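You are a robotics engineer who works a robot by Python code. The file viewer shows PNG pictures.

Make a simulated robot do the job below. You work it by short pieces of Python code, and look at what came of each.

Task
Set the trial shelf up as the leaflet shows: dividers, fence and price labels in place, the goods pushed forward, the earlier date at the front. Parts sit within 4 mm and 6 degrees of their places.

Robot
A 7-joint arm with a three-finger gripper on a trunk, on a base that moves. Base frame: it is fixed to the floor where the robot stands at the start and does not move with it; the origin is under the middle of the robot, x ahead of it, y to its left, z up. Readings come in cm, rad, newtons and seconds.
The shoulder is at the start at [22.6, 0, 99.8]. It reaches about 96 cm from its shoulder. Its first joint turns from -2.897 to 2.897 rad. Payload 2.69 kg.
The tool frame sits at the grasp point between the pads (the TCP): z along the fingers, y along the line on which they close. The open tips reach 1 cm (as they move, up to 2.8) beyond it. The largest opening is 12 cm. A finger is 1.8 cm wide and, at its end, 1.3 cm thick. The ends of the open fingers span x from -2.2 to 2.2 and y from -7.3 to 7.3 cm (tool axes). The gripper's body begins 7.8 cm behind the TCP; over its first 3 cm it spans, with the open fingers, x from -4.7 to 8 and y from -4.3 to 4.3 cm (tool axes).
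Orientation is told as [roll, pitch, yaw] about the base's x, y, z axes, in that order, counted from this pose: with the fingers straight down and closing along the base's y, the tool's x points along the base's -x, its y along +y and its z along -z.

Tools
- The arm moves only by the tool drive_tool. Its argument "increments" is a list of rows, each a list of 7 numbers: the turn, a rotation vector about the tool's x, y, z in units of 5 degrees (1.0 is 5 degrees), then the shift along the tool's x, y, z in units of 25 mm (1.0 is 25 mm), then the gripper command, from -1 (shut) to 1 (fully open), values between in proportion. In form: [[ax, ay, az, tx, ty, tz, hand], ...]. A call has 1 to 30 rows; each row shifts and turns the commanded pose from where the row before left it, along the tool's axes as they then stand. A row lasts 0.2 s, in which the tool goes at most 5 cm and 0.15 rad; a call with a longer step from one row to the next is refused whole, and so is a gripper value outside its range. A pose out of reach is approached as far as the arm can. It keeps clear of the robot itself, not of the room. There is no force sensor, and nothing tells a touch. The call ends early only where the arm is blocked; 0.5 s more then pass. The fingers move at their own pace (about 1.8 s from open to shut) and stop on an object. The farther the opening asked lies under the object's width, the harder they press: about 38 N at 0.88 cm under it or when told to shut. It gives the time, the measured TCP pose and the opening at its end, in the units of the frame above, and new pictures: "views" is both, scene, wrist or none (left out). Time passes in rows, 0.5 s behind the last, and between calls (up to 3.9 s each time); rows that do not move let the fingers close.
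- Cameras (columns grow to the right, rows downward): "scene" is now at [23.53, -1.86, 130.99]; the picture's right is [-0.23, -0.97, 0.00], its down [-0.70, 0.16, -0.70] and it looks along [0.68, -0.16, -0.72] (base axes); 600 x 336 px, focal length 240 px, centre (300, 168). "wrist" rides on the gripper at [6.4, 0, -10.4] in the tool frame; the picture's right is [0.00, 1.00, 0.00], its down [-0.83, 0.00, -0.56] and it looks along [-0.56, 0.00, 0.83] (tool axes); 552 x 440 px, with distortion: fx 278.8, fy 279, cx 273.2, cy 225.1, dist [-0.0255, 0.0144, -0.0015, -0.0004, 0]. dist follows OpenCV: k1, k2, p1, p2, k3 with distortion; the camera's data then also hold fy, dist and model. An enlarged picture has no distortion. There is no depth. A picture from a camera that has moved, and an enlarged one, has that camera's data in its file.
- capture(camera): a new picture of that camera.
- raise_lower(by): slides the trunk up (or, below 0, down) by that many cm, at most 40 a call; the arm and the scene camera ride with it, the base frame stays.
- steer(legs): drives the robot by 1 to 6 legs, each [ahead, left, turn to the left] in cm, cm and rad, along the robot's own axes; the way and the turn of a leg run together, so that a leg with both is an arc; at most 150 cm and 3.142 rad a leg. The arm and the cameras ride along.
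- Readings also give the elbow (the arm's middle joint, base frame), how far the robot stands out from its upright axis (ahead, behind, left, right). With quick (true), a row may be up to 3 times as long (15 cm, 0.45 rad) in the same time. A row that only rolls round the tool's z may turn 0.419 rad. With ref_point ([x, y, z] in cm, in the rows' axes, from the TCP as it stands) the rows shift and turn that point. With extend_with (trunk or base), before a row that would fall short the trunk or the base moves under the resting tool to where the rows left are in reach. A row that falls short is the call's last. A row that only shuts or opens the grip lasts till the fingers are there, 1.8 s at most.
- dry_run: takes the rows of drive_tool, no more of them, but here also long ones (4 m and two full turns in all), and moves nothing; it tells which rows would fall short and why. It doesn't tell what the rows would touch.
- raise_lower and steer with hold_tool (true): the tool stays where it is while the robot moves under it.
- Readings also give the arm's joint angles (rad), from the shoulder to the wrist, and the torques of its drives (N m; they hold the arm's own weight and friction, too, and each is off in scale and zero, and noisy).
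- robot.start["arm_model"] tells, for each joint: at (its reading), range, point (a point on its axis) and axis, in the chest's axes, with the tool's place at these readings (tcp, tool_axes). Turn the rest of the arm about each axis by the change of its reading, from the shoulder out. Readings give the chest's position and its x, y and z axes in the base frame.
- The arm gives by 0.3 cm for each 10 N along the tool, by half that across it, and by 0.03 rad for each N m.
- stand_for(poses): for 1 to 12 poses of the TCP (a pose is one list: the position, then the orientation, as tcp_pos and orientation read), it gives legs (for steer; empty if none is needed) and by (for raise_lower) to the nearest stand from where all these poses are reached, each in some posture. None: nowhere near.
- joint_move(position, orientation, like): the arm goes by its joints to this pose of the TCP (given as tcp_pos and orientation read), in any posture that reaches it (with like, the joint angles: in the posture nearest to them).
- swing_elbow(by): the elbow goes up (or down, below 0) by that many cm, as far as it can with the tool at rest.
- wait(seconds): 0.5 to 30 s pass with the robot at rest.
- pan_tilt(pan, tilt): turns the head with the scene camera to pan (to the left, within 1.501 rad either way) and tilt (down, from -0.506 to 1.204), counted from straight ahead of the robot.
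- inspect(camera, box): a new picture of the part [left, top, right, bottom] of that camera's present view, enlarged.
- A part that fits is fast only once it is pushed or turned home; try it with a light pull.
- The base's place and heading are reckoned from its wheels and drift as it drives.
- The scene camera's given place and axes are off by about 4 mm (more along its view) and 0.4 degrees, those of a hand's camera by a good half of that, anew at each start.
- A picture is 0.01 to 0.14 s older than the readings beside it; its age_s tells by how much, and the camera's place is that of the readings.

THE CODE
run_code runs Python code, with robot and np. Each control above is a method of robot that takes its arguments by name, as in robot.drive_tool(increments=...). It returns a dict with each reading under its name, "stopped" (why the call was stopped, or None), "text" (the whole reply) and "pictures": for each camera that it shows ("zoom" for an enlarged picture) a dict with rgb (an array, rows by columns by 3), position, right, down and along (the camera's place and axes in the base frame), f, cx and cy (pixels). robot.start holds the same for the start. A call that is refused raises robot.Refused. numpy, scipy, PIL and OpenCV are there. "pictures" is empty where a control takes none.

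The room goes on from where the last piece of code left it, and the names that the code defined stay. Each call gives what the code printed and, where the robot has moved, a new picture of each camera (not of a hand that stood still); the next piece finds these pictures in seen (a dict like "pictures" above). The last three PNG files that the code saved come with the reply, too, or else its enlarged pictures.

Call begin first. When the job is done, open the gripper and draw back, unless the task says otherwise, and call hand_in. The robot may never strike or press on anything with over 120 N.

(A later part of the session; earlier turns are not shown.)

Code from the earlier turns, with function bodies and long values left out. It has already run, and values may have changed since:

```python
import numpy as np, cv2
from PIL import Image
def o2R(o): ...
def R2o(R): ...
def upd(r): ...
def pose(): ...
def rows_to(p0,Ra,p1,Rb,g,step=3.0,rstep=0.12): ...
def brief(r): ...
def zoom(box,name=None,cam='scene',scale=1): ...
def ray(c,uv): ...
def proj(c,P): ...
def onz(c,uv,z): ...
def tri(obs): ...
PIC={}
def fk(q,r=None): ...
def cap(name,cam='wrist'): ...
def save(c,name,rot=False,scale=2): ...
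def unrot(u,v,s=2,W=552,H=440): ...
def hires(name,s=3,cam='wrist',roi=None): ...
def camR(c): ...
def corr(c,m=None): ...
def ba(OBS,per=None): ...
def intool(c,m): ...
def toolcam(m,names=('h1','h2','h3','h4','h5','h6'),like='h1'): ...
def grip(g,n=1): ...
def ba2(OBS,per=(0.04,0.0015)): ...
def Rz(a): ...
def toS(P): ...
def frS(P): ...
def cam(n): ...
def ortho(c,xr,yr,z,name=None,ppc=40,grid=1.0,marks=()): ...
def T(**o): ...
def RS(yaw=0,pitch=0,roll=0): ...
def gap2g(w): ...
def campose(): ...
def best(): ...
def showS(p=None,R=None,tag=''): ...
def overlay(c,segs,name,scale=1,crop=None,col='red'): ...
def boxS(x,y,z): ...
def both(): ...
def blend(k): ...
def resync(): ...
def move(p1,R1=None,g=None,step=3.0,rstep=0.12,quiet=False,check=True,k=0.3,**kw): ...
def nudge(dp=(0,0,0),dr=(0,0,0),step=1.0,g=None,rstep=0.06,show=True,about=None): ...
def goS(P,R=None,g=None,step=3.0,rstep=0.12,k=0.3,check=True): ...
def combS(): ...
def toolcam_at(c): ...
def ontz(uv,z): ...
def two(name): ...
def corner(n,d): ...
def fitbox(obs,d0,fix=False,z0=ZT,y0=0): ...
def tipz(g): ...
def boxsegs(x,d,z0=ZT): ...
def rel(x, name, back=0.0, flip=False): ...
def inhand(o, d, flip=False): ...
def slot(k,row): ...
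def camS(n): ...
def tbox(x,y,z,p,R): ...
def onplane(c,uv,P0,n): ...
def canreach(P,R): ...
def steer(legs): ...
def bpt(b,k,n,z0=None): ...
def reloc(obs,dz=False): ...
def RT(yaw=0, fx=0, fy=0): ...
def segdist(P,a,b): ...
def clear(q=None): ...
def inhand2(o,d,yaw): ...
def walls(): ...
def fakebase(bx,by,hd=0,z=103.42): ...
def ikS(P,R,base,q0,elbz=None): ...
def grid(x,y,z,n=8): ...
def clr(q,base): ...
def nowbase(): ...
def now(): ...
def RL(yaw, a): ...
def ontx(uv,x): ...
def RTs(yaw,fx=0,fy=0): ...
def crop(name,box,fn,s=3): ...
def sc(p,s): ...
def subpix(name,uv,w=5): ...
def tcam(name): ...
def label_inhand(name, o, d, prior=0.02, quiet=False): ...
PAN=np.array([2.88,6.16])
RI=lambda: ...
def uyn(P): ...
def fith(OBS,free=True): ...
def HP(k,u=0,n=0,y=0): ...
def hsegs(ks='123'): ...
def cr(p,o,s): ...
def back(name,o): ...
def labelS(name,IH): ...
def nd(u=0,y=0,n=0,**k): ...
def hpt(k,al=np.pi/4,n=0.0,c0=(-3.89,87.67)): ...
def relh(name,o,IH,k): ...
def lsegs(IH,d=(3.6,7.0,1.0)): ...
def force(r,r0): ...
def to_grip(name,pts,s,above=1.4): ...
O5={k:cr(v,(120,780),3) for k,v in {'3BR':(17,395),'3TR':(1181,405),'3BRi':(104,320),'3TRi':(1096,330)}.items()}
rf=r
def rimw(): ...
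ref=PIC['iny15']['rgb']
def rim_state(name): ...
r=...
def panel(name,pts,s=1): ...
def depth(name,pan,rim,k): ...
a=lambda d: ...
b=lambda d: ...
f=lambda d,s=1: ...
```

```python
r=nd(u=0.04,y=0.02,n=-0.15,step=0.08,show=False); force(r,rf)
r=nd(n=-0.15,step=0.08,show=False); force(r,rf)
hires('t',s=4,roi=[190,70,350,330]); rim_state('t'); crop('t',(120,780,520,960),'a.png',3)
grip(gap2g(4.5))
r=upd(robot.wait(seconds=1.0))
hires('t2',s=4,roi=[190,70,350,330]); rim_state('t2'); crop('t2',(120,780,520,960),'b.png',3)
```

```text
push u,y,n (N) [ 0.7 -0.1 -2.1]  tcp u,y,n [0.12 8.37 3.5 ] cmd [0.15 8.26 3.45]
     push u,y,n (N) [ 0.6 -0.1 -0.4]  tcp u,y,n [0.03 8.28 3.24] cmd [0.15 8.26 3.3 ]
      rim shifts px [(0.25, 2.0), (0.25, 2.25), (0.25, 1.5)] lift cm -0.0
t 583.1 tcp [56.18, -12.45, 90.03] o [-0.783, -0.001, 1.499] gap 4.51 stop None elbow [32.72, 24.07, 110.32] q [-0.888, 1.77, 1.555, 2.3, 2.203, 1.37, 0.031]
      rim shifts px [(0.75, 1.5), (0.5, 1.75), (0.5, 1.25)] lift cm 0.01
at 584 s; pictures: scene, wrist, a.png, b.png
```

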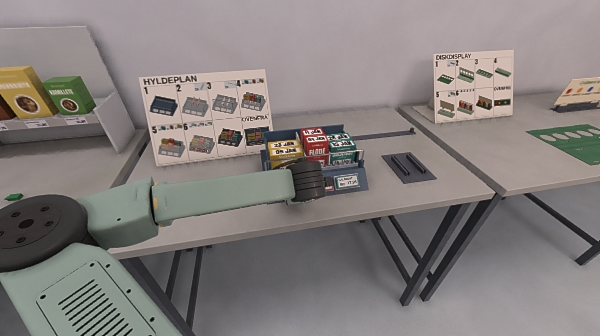

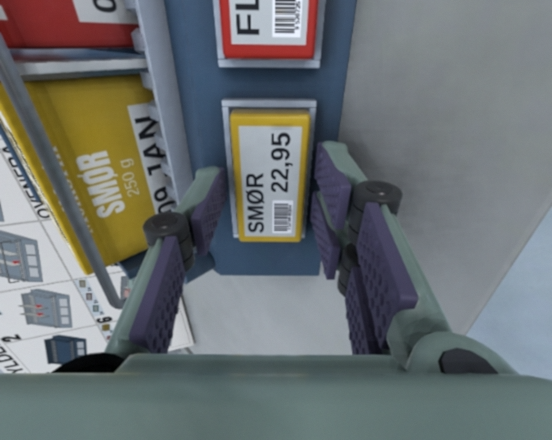

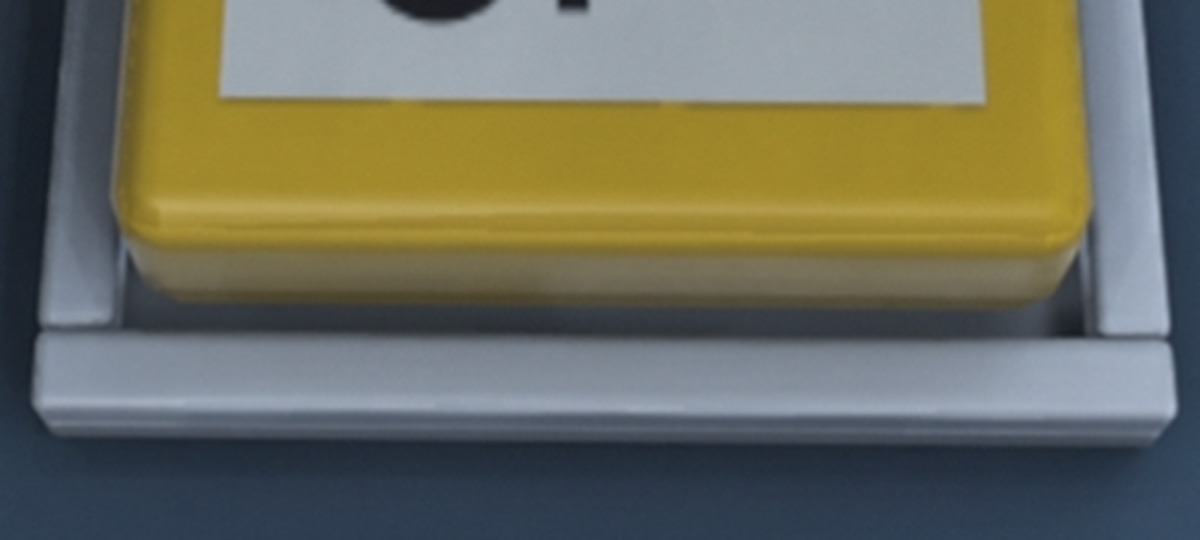

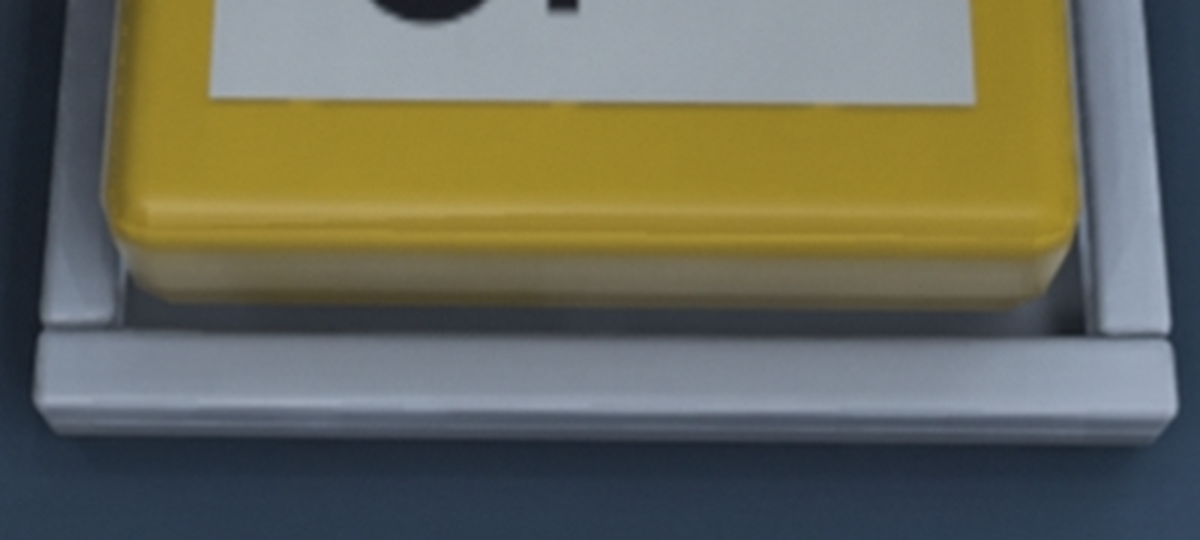

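```python
r=nd(n=1.6,step=0.5,show=False)
grip(gap2g(1.0))
r=nd(u=-0.08,y=-0.03,n=-0.8,step=0.3,show=False); rf=r; force(r,rf)
ims=[]
for i in range(7):
    r=nd(n=-0.12,step=0.12,show=False); force(r,rf)
    hires('t%d'%i,s=4,roi=[190,70,350,330]); ims.append(PIC['t%d'%i]['rgb'][815:945,120:520])
im=np.vstack([np.hstack([ims[j] if j<len(ims) else ims[0]*0 for j in (i,i+4)]) for i in range(4)])
Image.fromarray(im).resize((1600,1040),Image.LANCZOS).save('a.png')
```

```text
t 586.2 tcp [55.17, -12.26, 91.3] o [-0.784, -0.002, 1.501] gap 1.0 stop None elbow [32.4, 24.39, 111.56] q [-0.899, 1.787, 1.52, 2.33, 2.169, 1.391, 0.023]
     push u,y,n (N) [0. 0. 0.]  tcp u,y,n [0.02 8.14 4.04] cmd [0.07 8.23 4.1 ]
     push u,y,n (N) [ 0.2 -0.1 -0.1]  tcp u,y,n [0.06 8.25 3.98] cmd [0.07 8.23 3.98]
     push u,y,n (N) [-0.6  0.   0.6]  tcp u,y,n [0.07 8.37 3.92] cmd [0.07 8.23 3.86]
     push u,y,n (N) [-0.  -1.  -5.4]  tcp u,y,n [0.02 8.37 3.91] cmd [0.07 8.23 3.74]
     push u,y,n (N) [ 0.6 -1.5 -6.8]  tcp u,y,n [0.02 8.36 3.91] cmd [0.07 8.23 3.62]
     push u,y,n (N) [-0.1 -1.4 -3.9]  tcp u,y,n [0.02 8.37 3.91] cmd [0.07 8.23 3.5 ]
     push u,y,n (N) [-0.2 -1.6 -6.5]  tcp u,y,n [0.03 8.37 3.91] cmd [0.07 8.23 3.38]
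     push u,y,n (N) [  0.7  -1.2 -11.2]  tcp u,y,n [0.07 8.35 3.87] cmd [0.07 8.23 3.26]
at 591 s; pictures: scene, wrist, a.png
```

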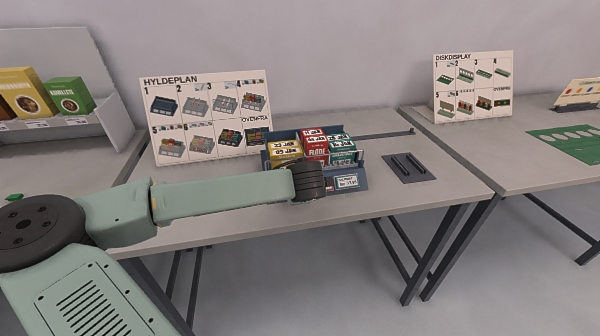

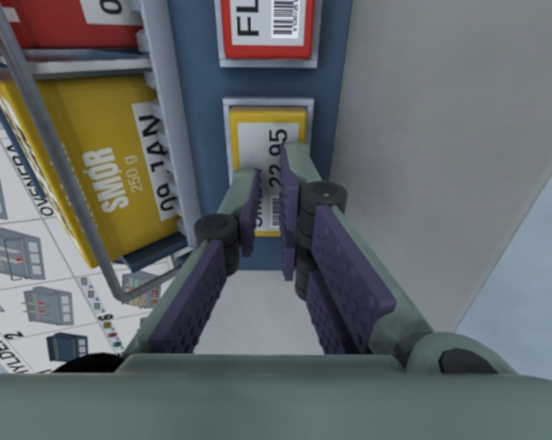

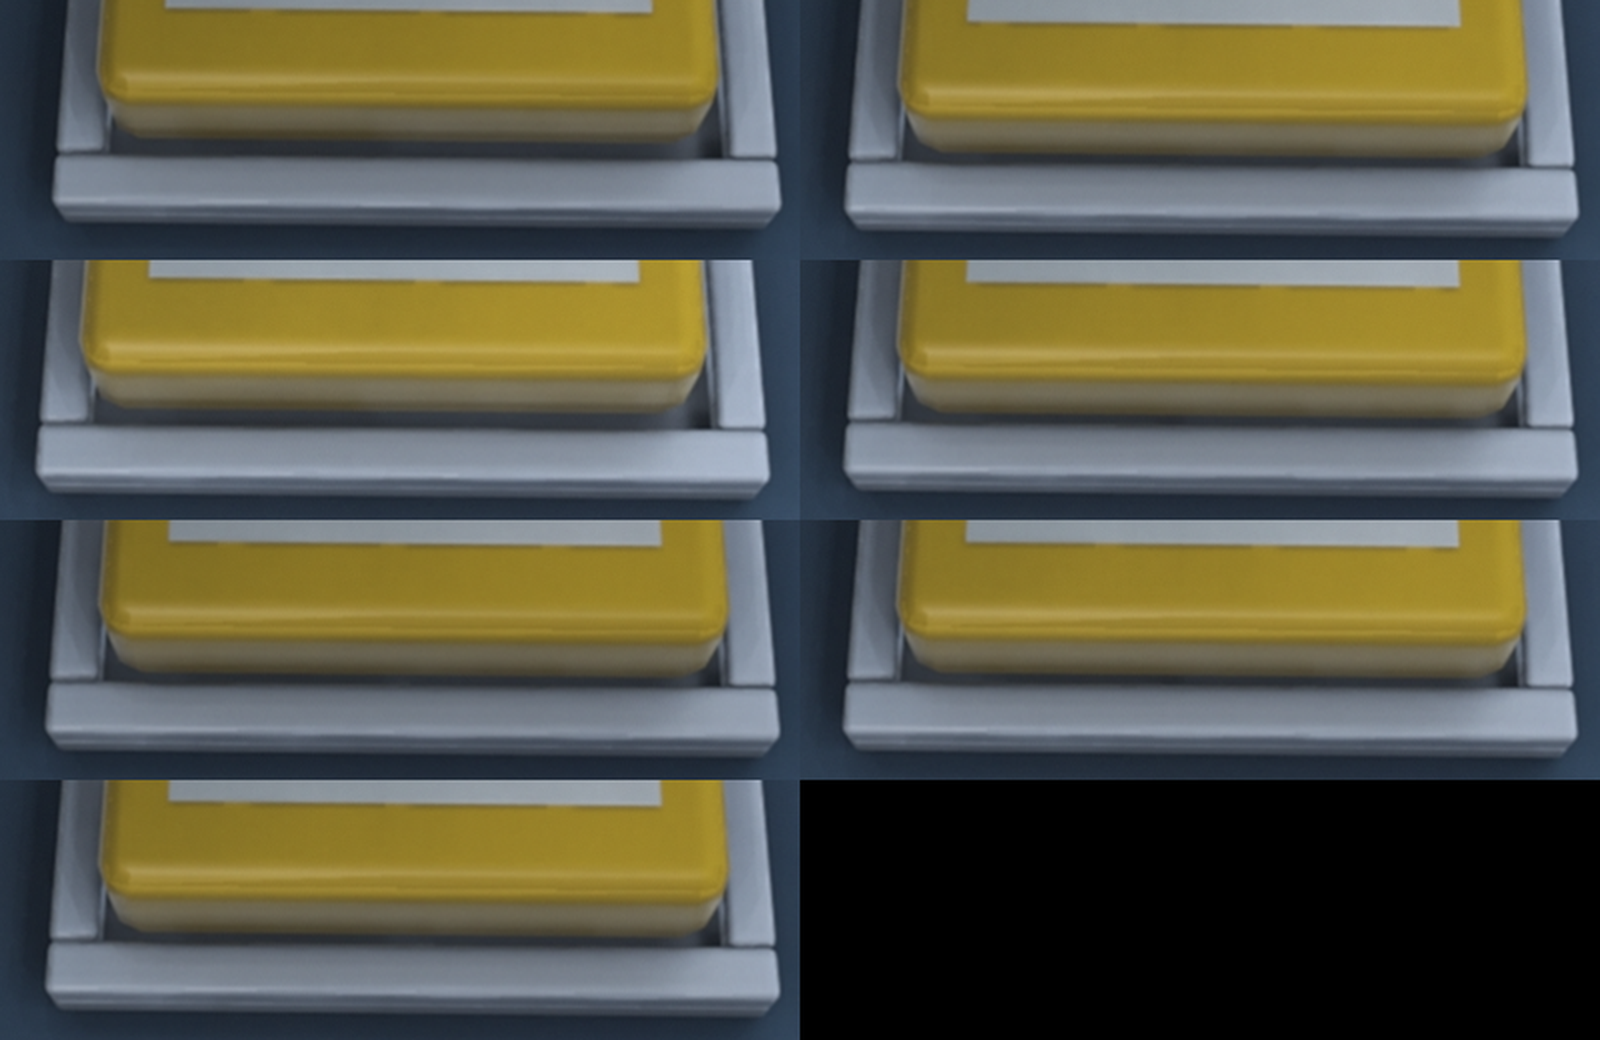

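```python
r=nd(n=0.75,step=0.15,show=False)
r=nd(n=1.2,step=0.4,show=False)
grip(gap2g(6))
r=upd(robot.wait(seconds=2.0))
c=hires('iny20',s=4,roi=[190,0,350,330]); save(c,'a.png',scale=1.0)
crop('iny20',(130,815,530,965),'b.png',3)
```

```text
t 595.0 tcp [54.89, -12.37, 91.26] o [-0.786, -0.001, 1.5] gap 5.97 stop None elbow [32.56, 24.44, 110.93] q [-0.901, 1.773, 1.517, 2.339, 2.176, 1.403, 0.024]
at 597 s; pictures: scene, wrist, a.png, b.png
```

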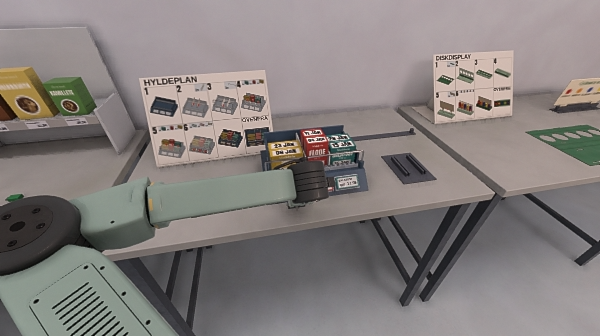

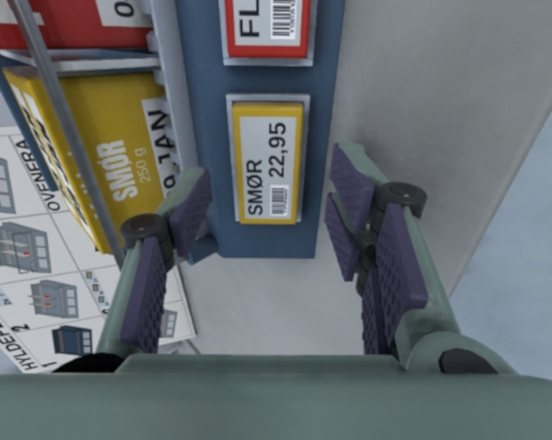

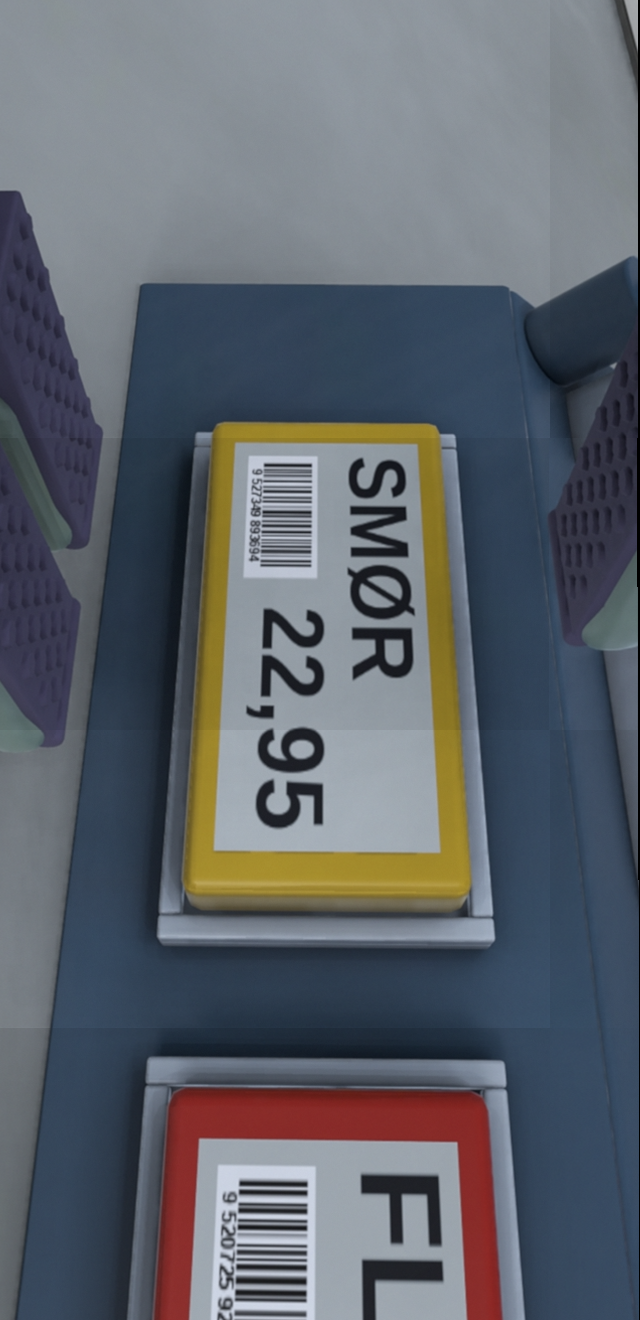

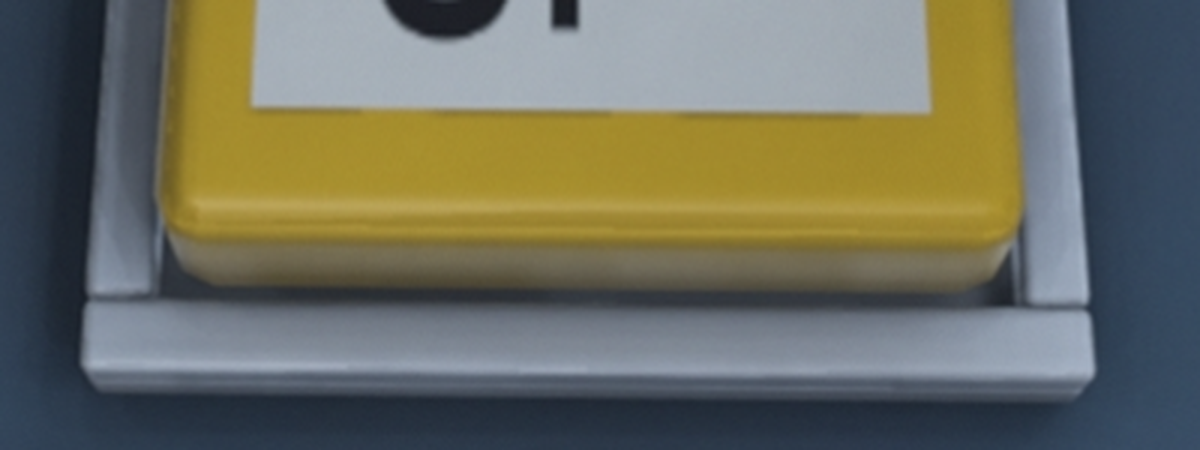

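```python
grip(gap2g(1.0))
r=nd(n=-1.1,step=0.3,show=False); rf=r; force(r,rf)
for i in range(5):
    r=nd(n=-0.21,step=0.11,show=False); force(r,rf)
hires('t7',s=4,roi=[190,70,350,330]); crop('t7',(120,780,520,960),'a.png',3)
r=nd(n=0.95,step=0.15,show=False); force(r,rf)
r=nd(n=1.0,step=0.4,show=False)
grip(gap2g(4.4))
r=nd(u=0.04,y=0.03,n=-1.72,step=0.3,show=False); force(r,rf)
hires('t8',s=4,roi=[190,70,350,330]); save(PIC['t8'],'b.png',scale=1)
```

```text
t 598.2 tcp [54.89, -12.37, 91.26] o [-0.786, -0.001, 1.5] gap 0.97 stop None elbow [32.56, 24.44, 110.93] q [-0.901, 1.773, 1.517, 2.339, 2.176, 1.403, 0.024]
     push u,y,n (N) [0. 0. 0.]  tcp u,y,n [-0.04  8.17  4.16] cmd [0.07 8.23 4.11]
     push u,y,n (N) [ 0.1 -0.6 -0.5]  tcp u,y,n [-0.01  8.28  3.97] cmd [0.07 8.23 3.9 ]
     push u,y,n (N) [ 0.4 -1.  -5.6]  tcp u,y,n [0.06 8.3  3.92] cmd [0.07 8.23 3.69]
     push u,y,n (N) [-0.7 -2.  -8.5]  tcp u,y,n [0.05 8.29 3.91] cmd [0.07 8.23 3.48]
     push u,y,n (N) [  1.9  -2.  -15.6]  tcp u,y,n [0.06 8.3  3.91] cmd [0.07 8.23 3.27]
     push u,y,n (N) [  2.7  -2.5 -17.9]  tcp u,y,n [0.06 8.3  3.91] cmd [0.07 8.23 3.06]
     push u,y,n (N) [-0.5  0.3  2.6]  tcp u,y,n [0.03 8.33 4.09] cmd [0.07 8.23 4.01]
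t 606.2 tcp [54.88, -12.36, 91.34] o [-0.786, 0.001, 1.5] gap 4.36 stop None elbow [32.64, 24.37, 111.02] q [-0.899, 1.773, 1.517, 2.335, 2.176, 1.401, 0.026]
     push u,y,n (N) [ 0.1 -0.1  0. ]  tcp u,y,n [0.01 8.26 3.35] cmd [0.11 8.26 3.29]
at 608 s; pictures: scene, wrist, a.png, b.png
```

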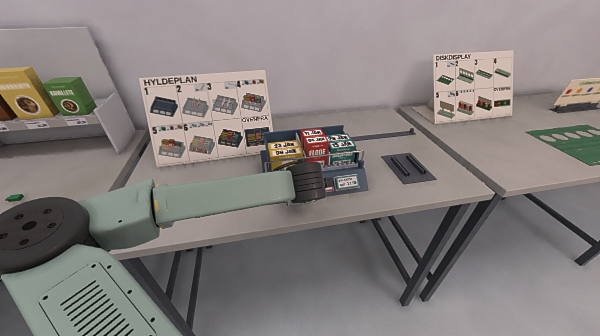

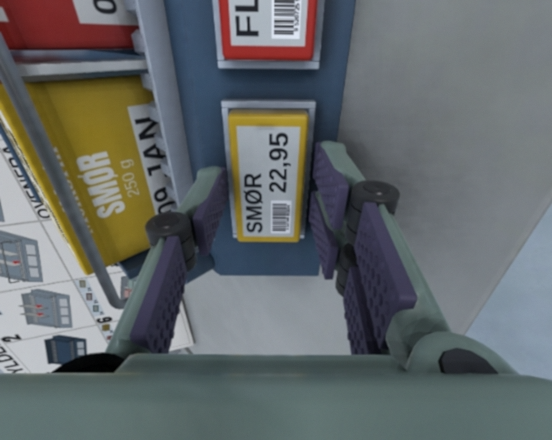

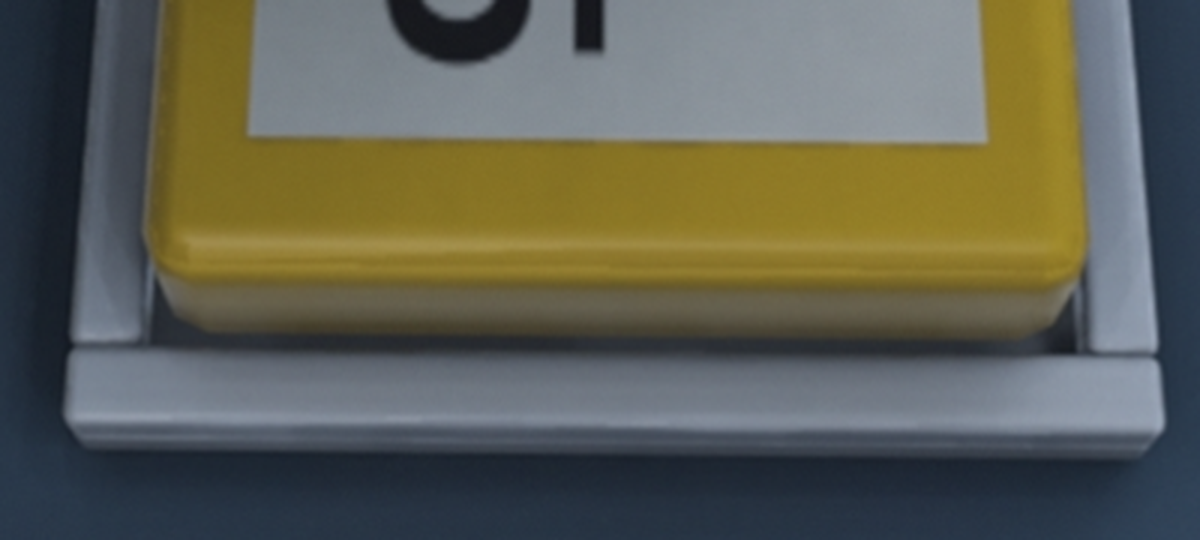

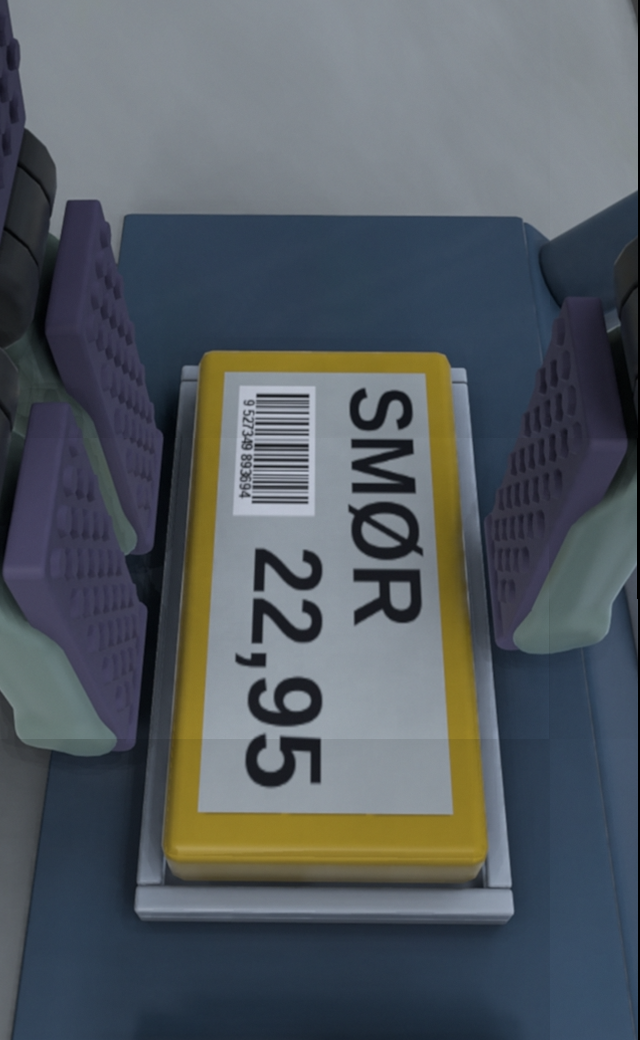

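```python
r=nd(u=0.04,step=0.1,show=False)
grip(gap2g(3.75)); r=grip(gap2g(3.25)); rf=r; force(r,rf)
hires('t9',s=4,roi=[190,70,350,330]); rim_state('t9'); crop('t9',(120,780,520,960),'a.png',3)
for i in range(4):
    r=nd(n=0.05,step=0.05,show=False); force(r,rf)
    hires('t',s=4,roi=[190,70,350,330]); rim_state('t')
crop('t',(120,780,520,960),'b.png',3)
```

```text
t 608.7 tcp [56.15, -12.43, 90.22] o [-0.786, 0.001, 1.5] gap 3.76 stop None elbow [32.99, 24.04, 110.29] q [-0.888, 1.758, 1.553, 2.304, 2.211, 1.379, 0.035]
t 609.3 tcp [56.18, -12.42, 90.19] o [-0.786, 0.001, 1.5] gap 3.6 stop None elbow [32.99, 24.04, 110.29] q [-0.888, 1.756, 1.555, 2.304, 2.213, 1.377, 0.035]
     push u,y,n (N) [0. 0. 0.]  tcp u,y,n [0.11 8.25 3.37] cmd [0.15 8.26 3.29]
      rim shifts px [(-0.75, 1.75), (-3.0, 2.25), (-1.75, 3.75)] lift cm 0.09
     push u,y,n (N) [-0.5 -0.  -1.3]  tcp u,y,n [0.1  8.25 3.37] cmd [0.15 8.26 3.34]
      rim shifts px [(-0.75, 1.75), (-3.0, 2.25), (-1.75, 3.75)] lift cm 0.09
     push u,y,n (N) [1.9 0.1 0.6]  tcp u,y,n [0.07 8.26 3.45] cmd [0.15 8.26 3.39]
      rim shifts px [(-0.75, 1.75), (-3.0, 2.0), (-1.75, 3.75)] lift cm 0.09
     push u,y,n (N) [ 1.1 -0.3 -0.9]  tcp u,y,n [0.2  8.27 3.52] cmd [0.15 8.26 3.44]
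      rim shifts px [(1.5, -3.0), (-6.25, -2.5), (-3.5, 6.0)] lift cm 0.3
     push u,y,n (N) [ 1.1 -0.3 -2.4]  tcp u,y,n [0.2  8.27 3.5 ] cmd [0.15 8.26 3.49]
      rim shifts px [(2.25, -3.5), (-5.0, -3.0), (-2.75, 5.0)] lift cm 0.28
at 611 s; pictures: scene, wrist, a.png, b.png
```

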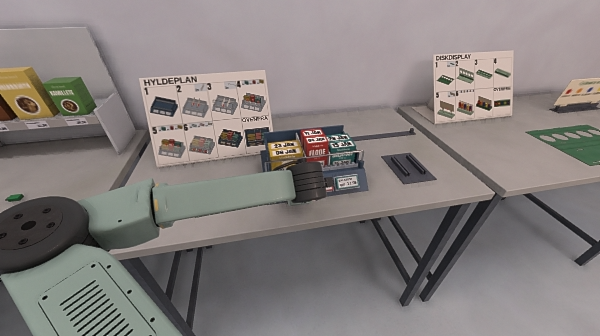

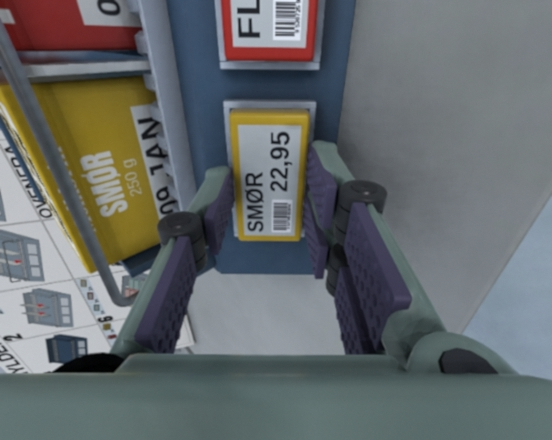

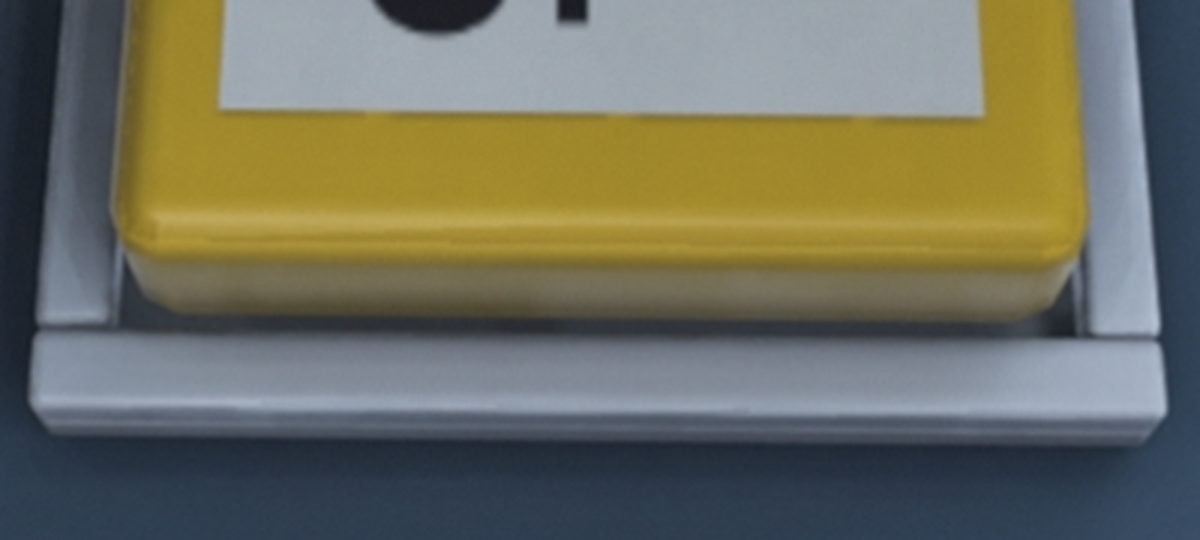

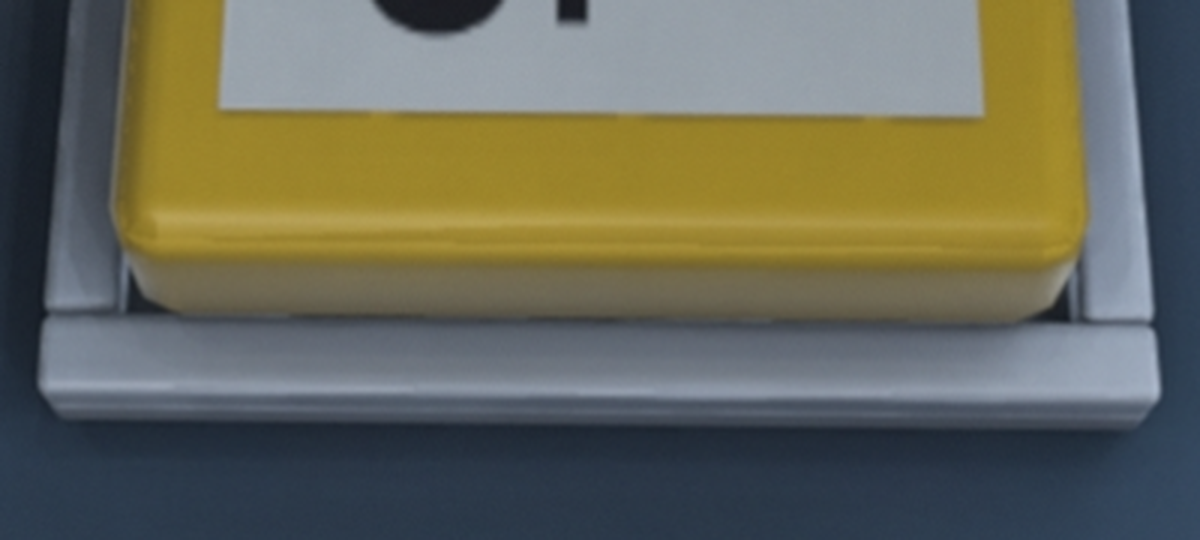

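```python
r=nd(y=0.05,n=-0.1,step=0.1,show=False)
r=nd(n=-0.16,step=0.1,show=False); force(r,rf)
hires('t',s=4,roi=[190,70,350,330]); rim_state('t')
grip(gap2g(4.5))
r=nd(n=1.7,step=0.5,show=False)
grip(gap2g(1.0))
r=nd(u=-0.08,y=-0.06,n=-0.85,step=0.3,show=False); rf=r; force(r,rf)
for i in range(4):
    r=nd(n=-0.16,step=0.16,show=False); force(r,rf)
r=nd(n=0.6,step=0.15,show=False); force(r,rf)
r=nd(n=1.3,step=0.4,show=False)
grip(gap2g(6))
r=upd(robot.wait(seconds=2.0))
c=hires('iny21',s=4,roi=[190,0,350,330]); save(c,'a.png',scale=1.0)
crop('iny21',(130,815,530,965),'b.png',3)
```

```text
push u,y,n (N) [ 1.8 -0.3 -3.5]  tcp u,y,n [0.07 8.32 3.32] cmd [0.15 8.31 3.23]
      rim shifts px [(-1.75, 2.0), (-3.25, 2.5), (-2.0, 3.0)] lift cm 0.06
t 612.5 tcp [56.25, -12.32, 90.12] o [-0.786, -0.001, 1.498] gap 4.42 stop None elbow [32.94, 24.0, 110.38] q [-0.888, 1.756, 1.555, 2.302, 2.213, 1.377, 0.037]
t 614.7 tcp [55.17, -12.37, 91.22] o [-0.786, -0.001, 1.498] gap 0.95 stop None elbow [32.43, 24.48, 110.85] q [-0.901, 1.772, 1.52, 2.332, 2.18, 1.398, 0.028]
     push u,y,n (N) [0. 0. 0.]  tcp u,y,n [0.07 8.28 4.13] cmd [0.07 8.25 4.08]
     push u,y,n (N) [-0.1 -0.   0.6]  tcp u,y,n [0.04 8.29 4.04] cmd [0.07 8.25 3.92]
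     push u,y,n (N) [-0.4  0.   0.3]  tcp u,y,n [0.07 8.2  3.87] cmd [0.07 8.25 3.76]
     push u,y,n (N) [ 0.3  0.7 -3.1]  tcp u,y,n [0.07 8.21 3.87] cmd [0.07 8.25 3.6 ]
     push u,y,n (N) [-0.7  0.7 -8.2]  tcp u,y,n [0.14 8.22 3.9 ] cmd [0.07 8.25 3.44]
     push u,y,n (N) [-0.5  0.7  1.2]  tcp u,y,n [0.06 8.4  4.06] cmd [0.07 8.25 4.04]
t 621.0 tcp [54.76, -12.31, 91.59] o [-0.785, -0.002, 1.499] gap 5.99 stop None elbow [32.45, 24.42, 111.01] q [-0.904, 1.775, 1.513, 2.342, 2.173, 1.403, 0.023]
at 623 s; pictures: scene, wrist, a.png, b.png
```

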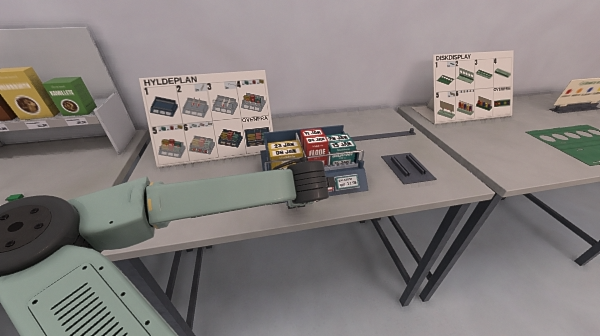

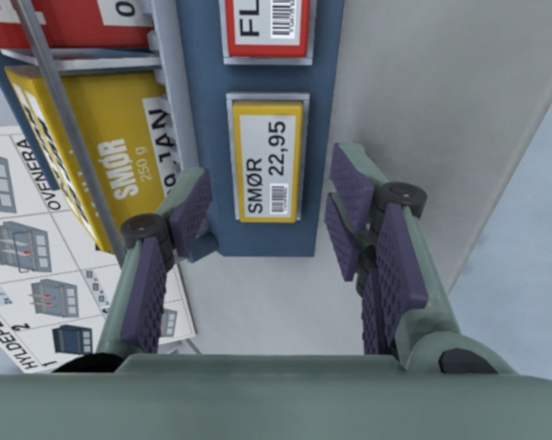

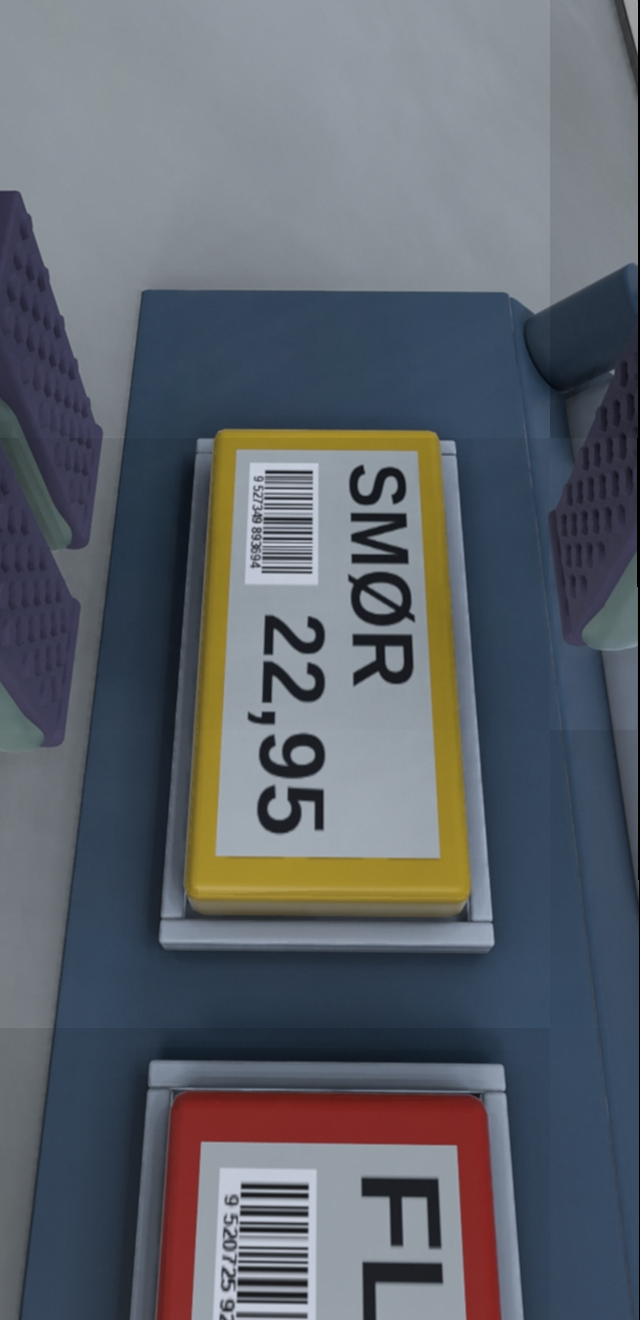

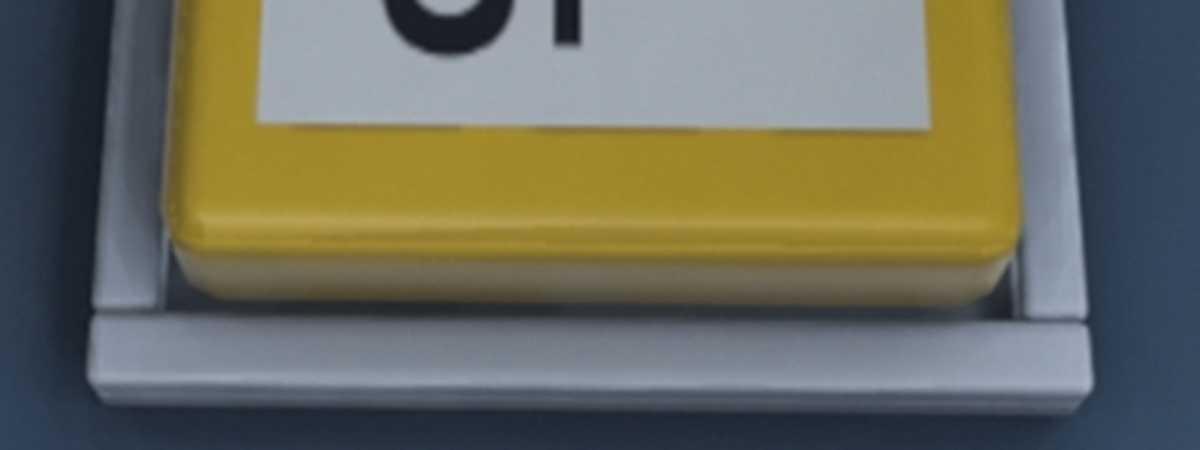

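```python
print(list(PIC))
r=nd(n=4,step=1.5)
r=goS(HP('2',0,10,-2),RI(),g=gap2g(9))
c=hires('fin1',s=3); save(c,'a.png',scale=0.9)
```

```text
['s1', 's1_shelf', 's1_div', 's1_fence', 's1_left', 'w1', 'w1_div', 'w1_fence', 'w2', 'w3', 'w3_back', 'w4', 'w4_red', 'w4_plan', 'w5', 'w6', 'w6_z', 'h1', 'h2', 'h3', 'h4', 'h5', 'h6', 'g0.0', 'g-0.6', 'g-1.0', 'd1a', 'd1b', 'd1c', 'd1d', 'd1e', 'd2a', 'd2c', 'd2e', 'f1', 'f2', 'fL', 'fR', 'f3', 'f4L', 'f4R', 'f4', 'f5L', 'f5R', 'f6L', 'f6R', 'l1', 'l2', 's2', 'y1', 'y2', 'y3', 'y4', 'y5', 'g1', 'g2', 'g3', 'g5', 's0', 'arm1', 's3', 'legs', 'body', 'r1', 'b1', 'b2', 'wallz', 'b3', 'b4', 'b5', 'r2', 'r3', 'r4', 'r5', 'b6', 'b7', 'b8', 'r6', 'y6', 'y7', 'y8', 'y9', 'y10', 'g6', 'g7', 'g8', 'g9', 'g10', 'r7', 'r8', 'r9', 'r11a', 'r11b', 'r11c', 'r11d', 'r11e', 'lg1', 'lg2', 'lg3', 'lg4', 'lg5', 's9', 'hold1', 'hold2', 'hold3', 'ins1', 'ins2', 'ins3', 'ins4', 'ins5', 'ins6', 'ins7', 'lr1', 'lr2', 'lr3', 'inr1', 'inr2', 'inr3', 'inr4', 'inr5', 'inr6', 'ly1', 'ly2', 'ly3', 'iny1', 'iny2', 'iny3', 'iny4', 'iny5', 'iny6', 'iny7', 'iny8', 'iny9', 'iny10', 'iny11', 'iny12', 'iny13', 'iny14', 'iny15', 't', 't2', 't0', 't1', 't3', 't4', 't5', 't6', 'iny20', 't7', 't8', 't9', 'iny21']
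 S [-10.54   8.2   94.24] rpy(mrad) [-785.   -1. 1569.] gap 5.99
     cmd [-10.44   8.25  94.32] tq [0.5, 18.96, -8.05, -3.27, 1.02, 0.03, -0.08]
 S [-11.03  -2.79  94.74] rpy(mrad) [-782.   -2. 1572.] gap 8.95
   q [-0.56  1.87  1.47  2.26  2.05  1.58 -0.18] elbow [-26.  33. 114.] stop None
at 625 s; pictures: scene, wrist, a.png
```

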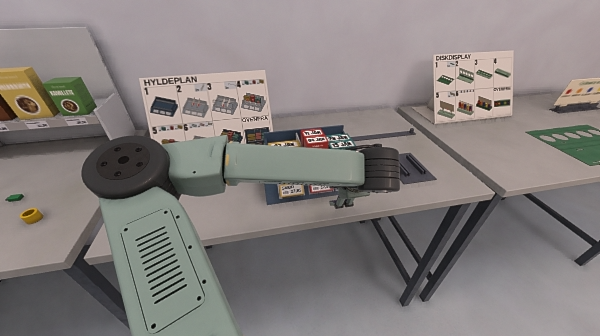

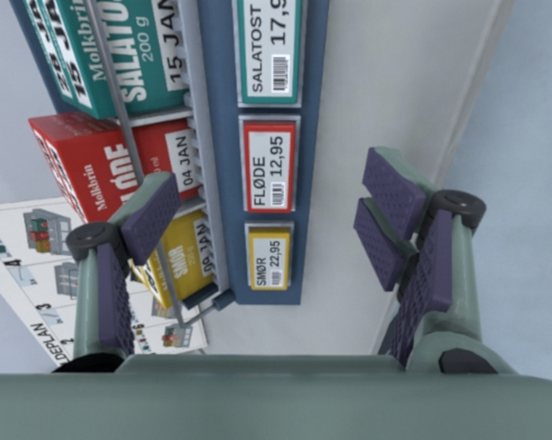

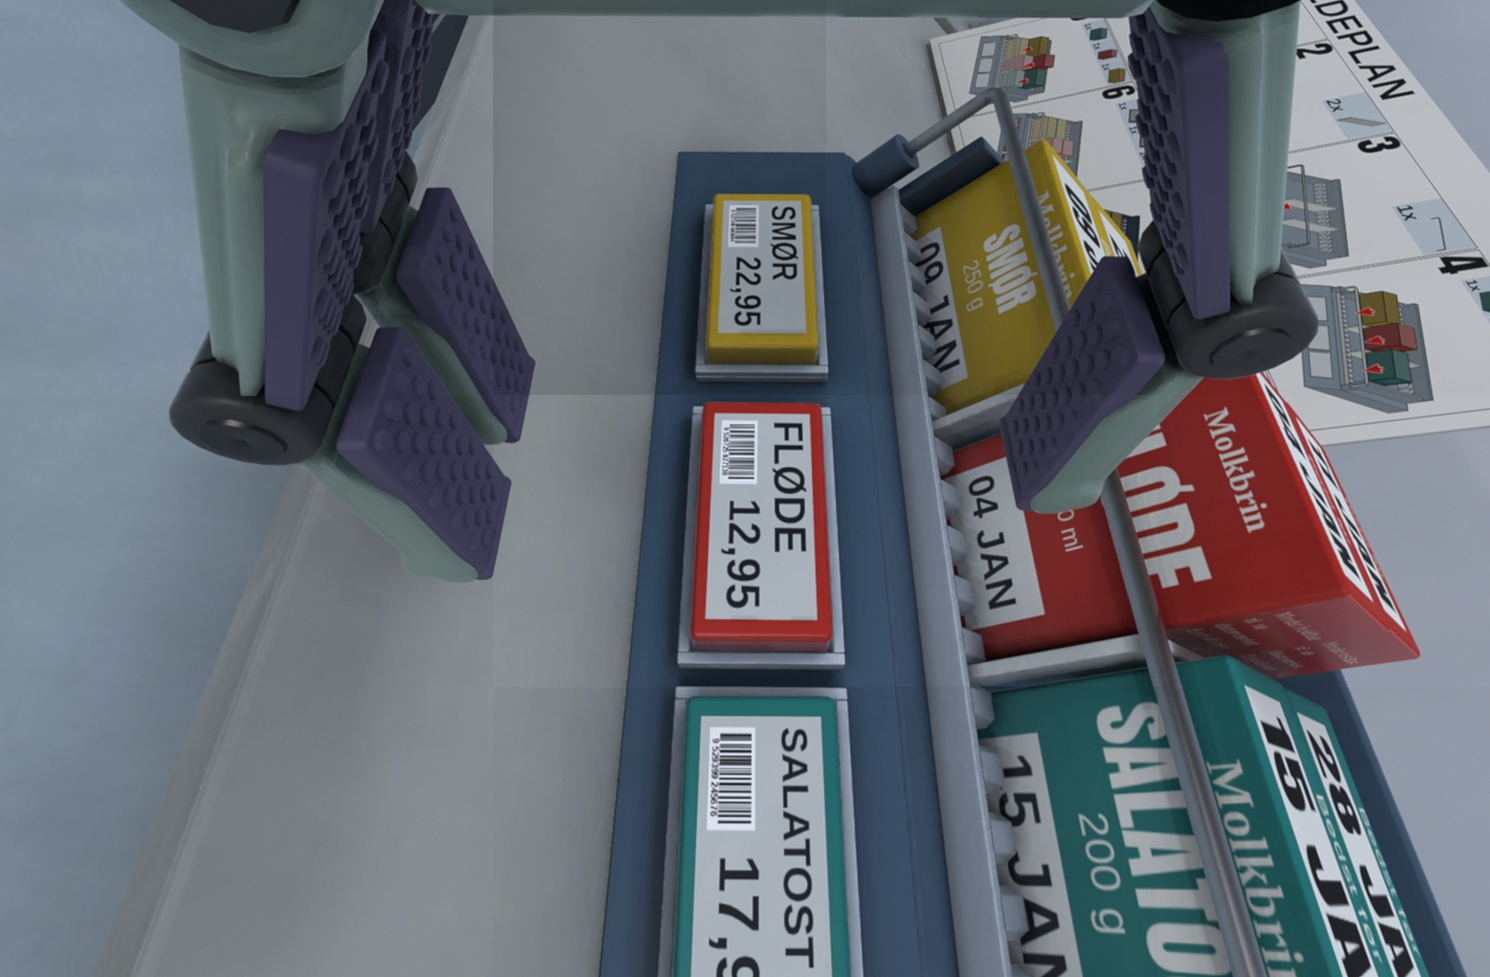

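```python
def sheet(names,fn,h=450):
    ims=[Image.fromarray(PIC[n]['rgb']) for n in names];ims=[i.resize((int(i.width*h/i.height),h),Image.LANCZOS) for i in ims]
    W=max(sum(i.width for i in ims[:2]),sum(i.width for i in ims[2:]));o=Image.new('RGB',(W,h*((len(ims)+1)//2)))
    for k,i in enumerate(ims): o.paste(i,(0 if k%2==0 else ims[k-1].width,h*(k//2)))
    o.save(fn)
sheet(['f5L','f5R','f6L','f6R'],'a.png'); sheet(['d1d','d1e','d2c','d2e'],'b.png')
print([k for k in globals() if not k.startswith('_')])
```

```text
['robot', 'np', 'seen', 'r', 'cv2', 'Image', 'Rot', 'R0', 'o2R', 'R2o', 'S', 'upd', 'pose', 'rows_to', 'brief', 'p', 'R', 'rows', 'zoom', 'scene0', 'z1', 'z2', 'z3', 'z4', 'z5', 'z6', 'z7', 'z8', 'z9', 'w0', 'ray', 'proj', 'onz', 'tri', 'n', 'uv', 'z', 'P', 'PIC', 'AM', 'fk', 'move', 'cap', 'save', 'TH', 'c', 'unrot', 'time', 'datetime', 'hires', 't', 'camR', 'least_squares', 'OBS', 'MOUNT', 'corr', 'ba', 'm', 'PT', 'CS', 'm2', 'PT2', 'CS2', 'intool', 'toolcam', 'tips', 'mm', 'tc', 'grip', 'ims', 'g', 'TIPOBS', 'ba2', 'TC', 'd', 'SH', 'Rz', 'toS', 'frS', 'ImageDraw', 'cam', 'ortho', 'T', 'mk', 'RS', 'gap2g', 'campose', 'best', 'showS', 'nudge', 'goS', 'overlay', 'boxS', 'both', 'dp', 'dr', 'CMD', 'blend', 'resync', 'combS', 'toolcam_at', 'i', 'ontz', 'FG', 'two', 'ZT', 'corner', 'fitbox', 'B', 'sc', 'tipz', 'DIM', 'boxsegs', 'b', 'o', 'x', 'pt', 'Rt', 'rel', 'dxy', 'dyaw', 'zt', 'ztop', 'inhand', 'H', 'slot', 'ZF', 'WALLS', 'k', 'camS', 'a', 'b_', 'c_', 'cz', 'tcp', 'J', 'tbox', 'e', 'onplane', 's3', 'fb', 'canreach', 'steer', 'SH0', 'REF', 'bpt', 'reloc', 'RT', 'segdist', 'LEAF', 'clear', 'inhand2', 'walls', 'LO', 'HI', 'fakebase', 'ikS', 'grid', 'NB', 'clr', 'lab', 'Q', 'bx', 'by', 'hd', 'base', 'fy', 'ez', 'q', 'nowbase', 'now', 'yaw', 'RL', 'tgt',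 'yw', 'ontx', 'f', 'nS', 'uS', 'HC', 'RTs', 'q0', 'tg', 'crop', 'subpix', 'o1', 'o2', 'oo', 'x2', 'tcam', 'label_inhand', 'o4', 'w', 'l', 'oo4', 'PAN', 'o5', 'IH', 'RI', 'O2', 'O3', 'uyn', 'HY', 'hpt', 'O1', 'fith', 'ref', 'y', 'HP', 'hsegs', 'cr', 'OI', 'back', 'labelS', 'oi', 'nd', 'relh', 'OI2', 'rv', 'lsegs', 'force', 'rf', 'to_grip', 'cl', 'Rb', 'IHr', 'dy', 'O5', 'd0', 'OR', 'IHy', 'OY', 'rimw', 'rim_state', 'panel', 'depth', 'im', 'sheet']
at 625 s; pictures: a.png, b.png
```

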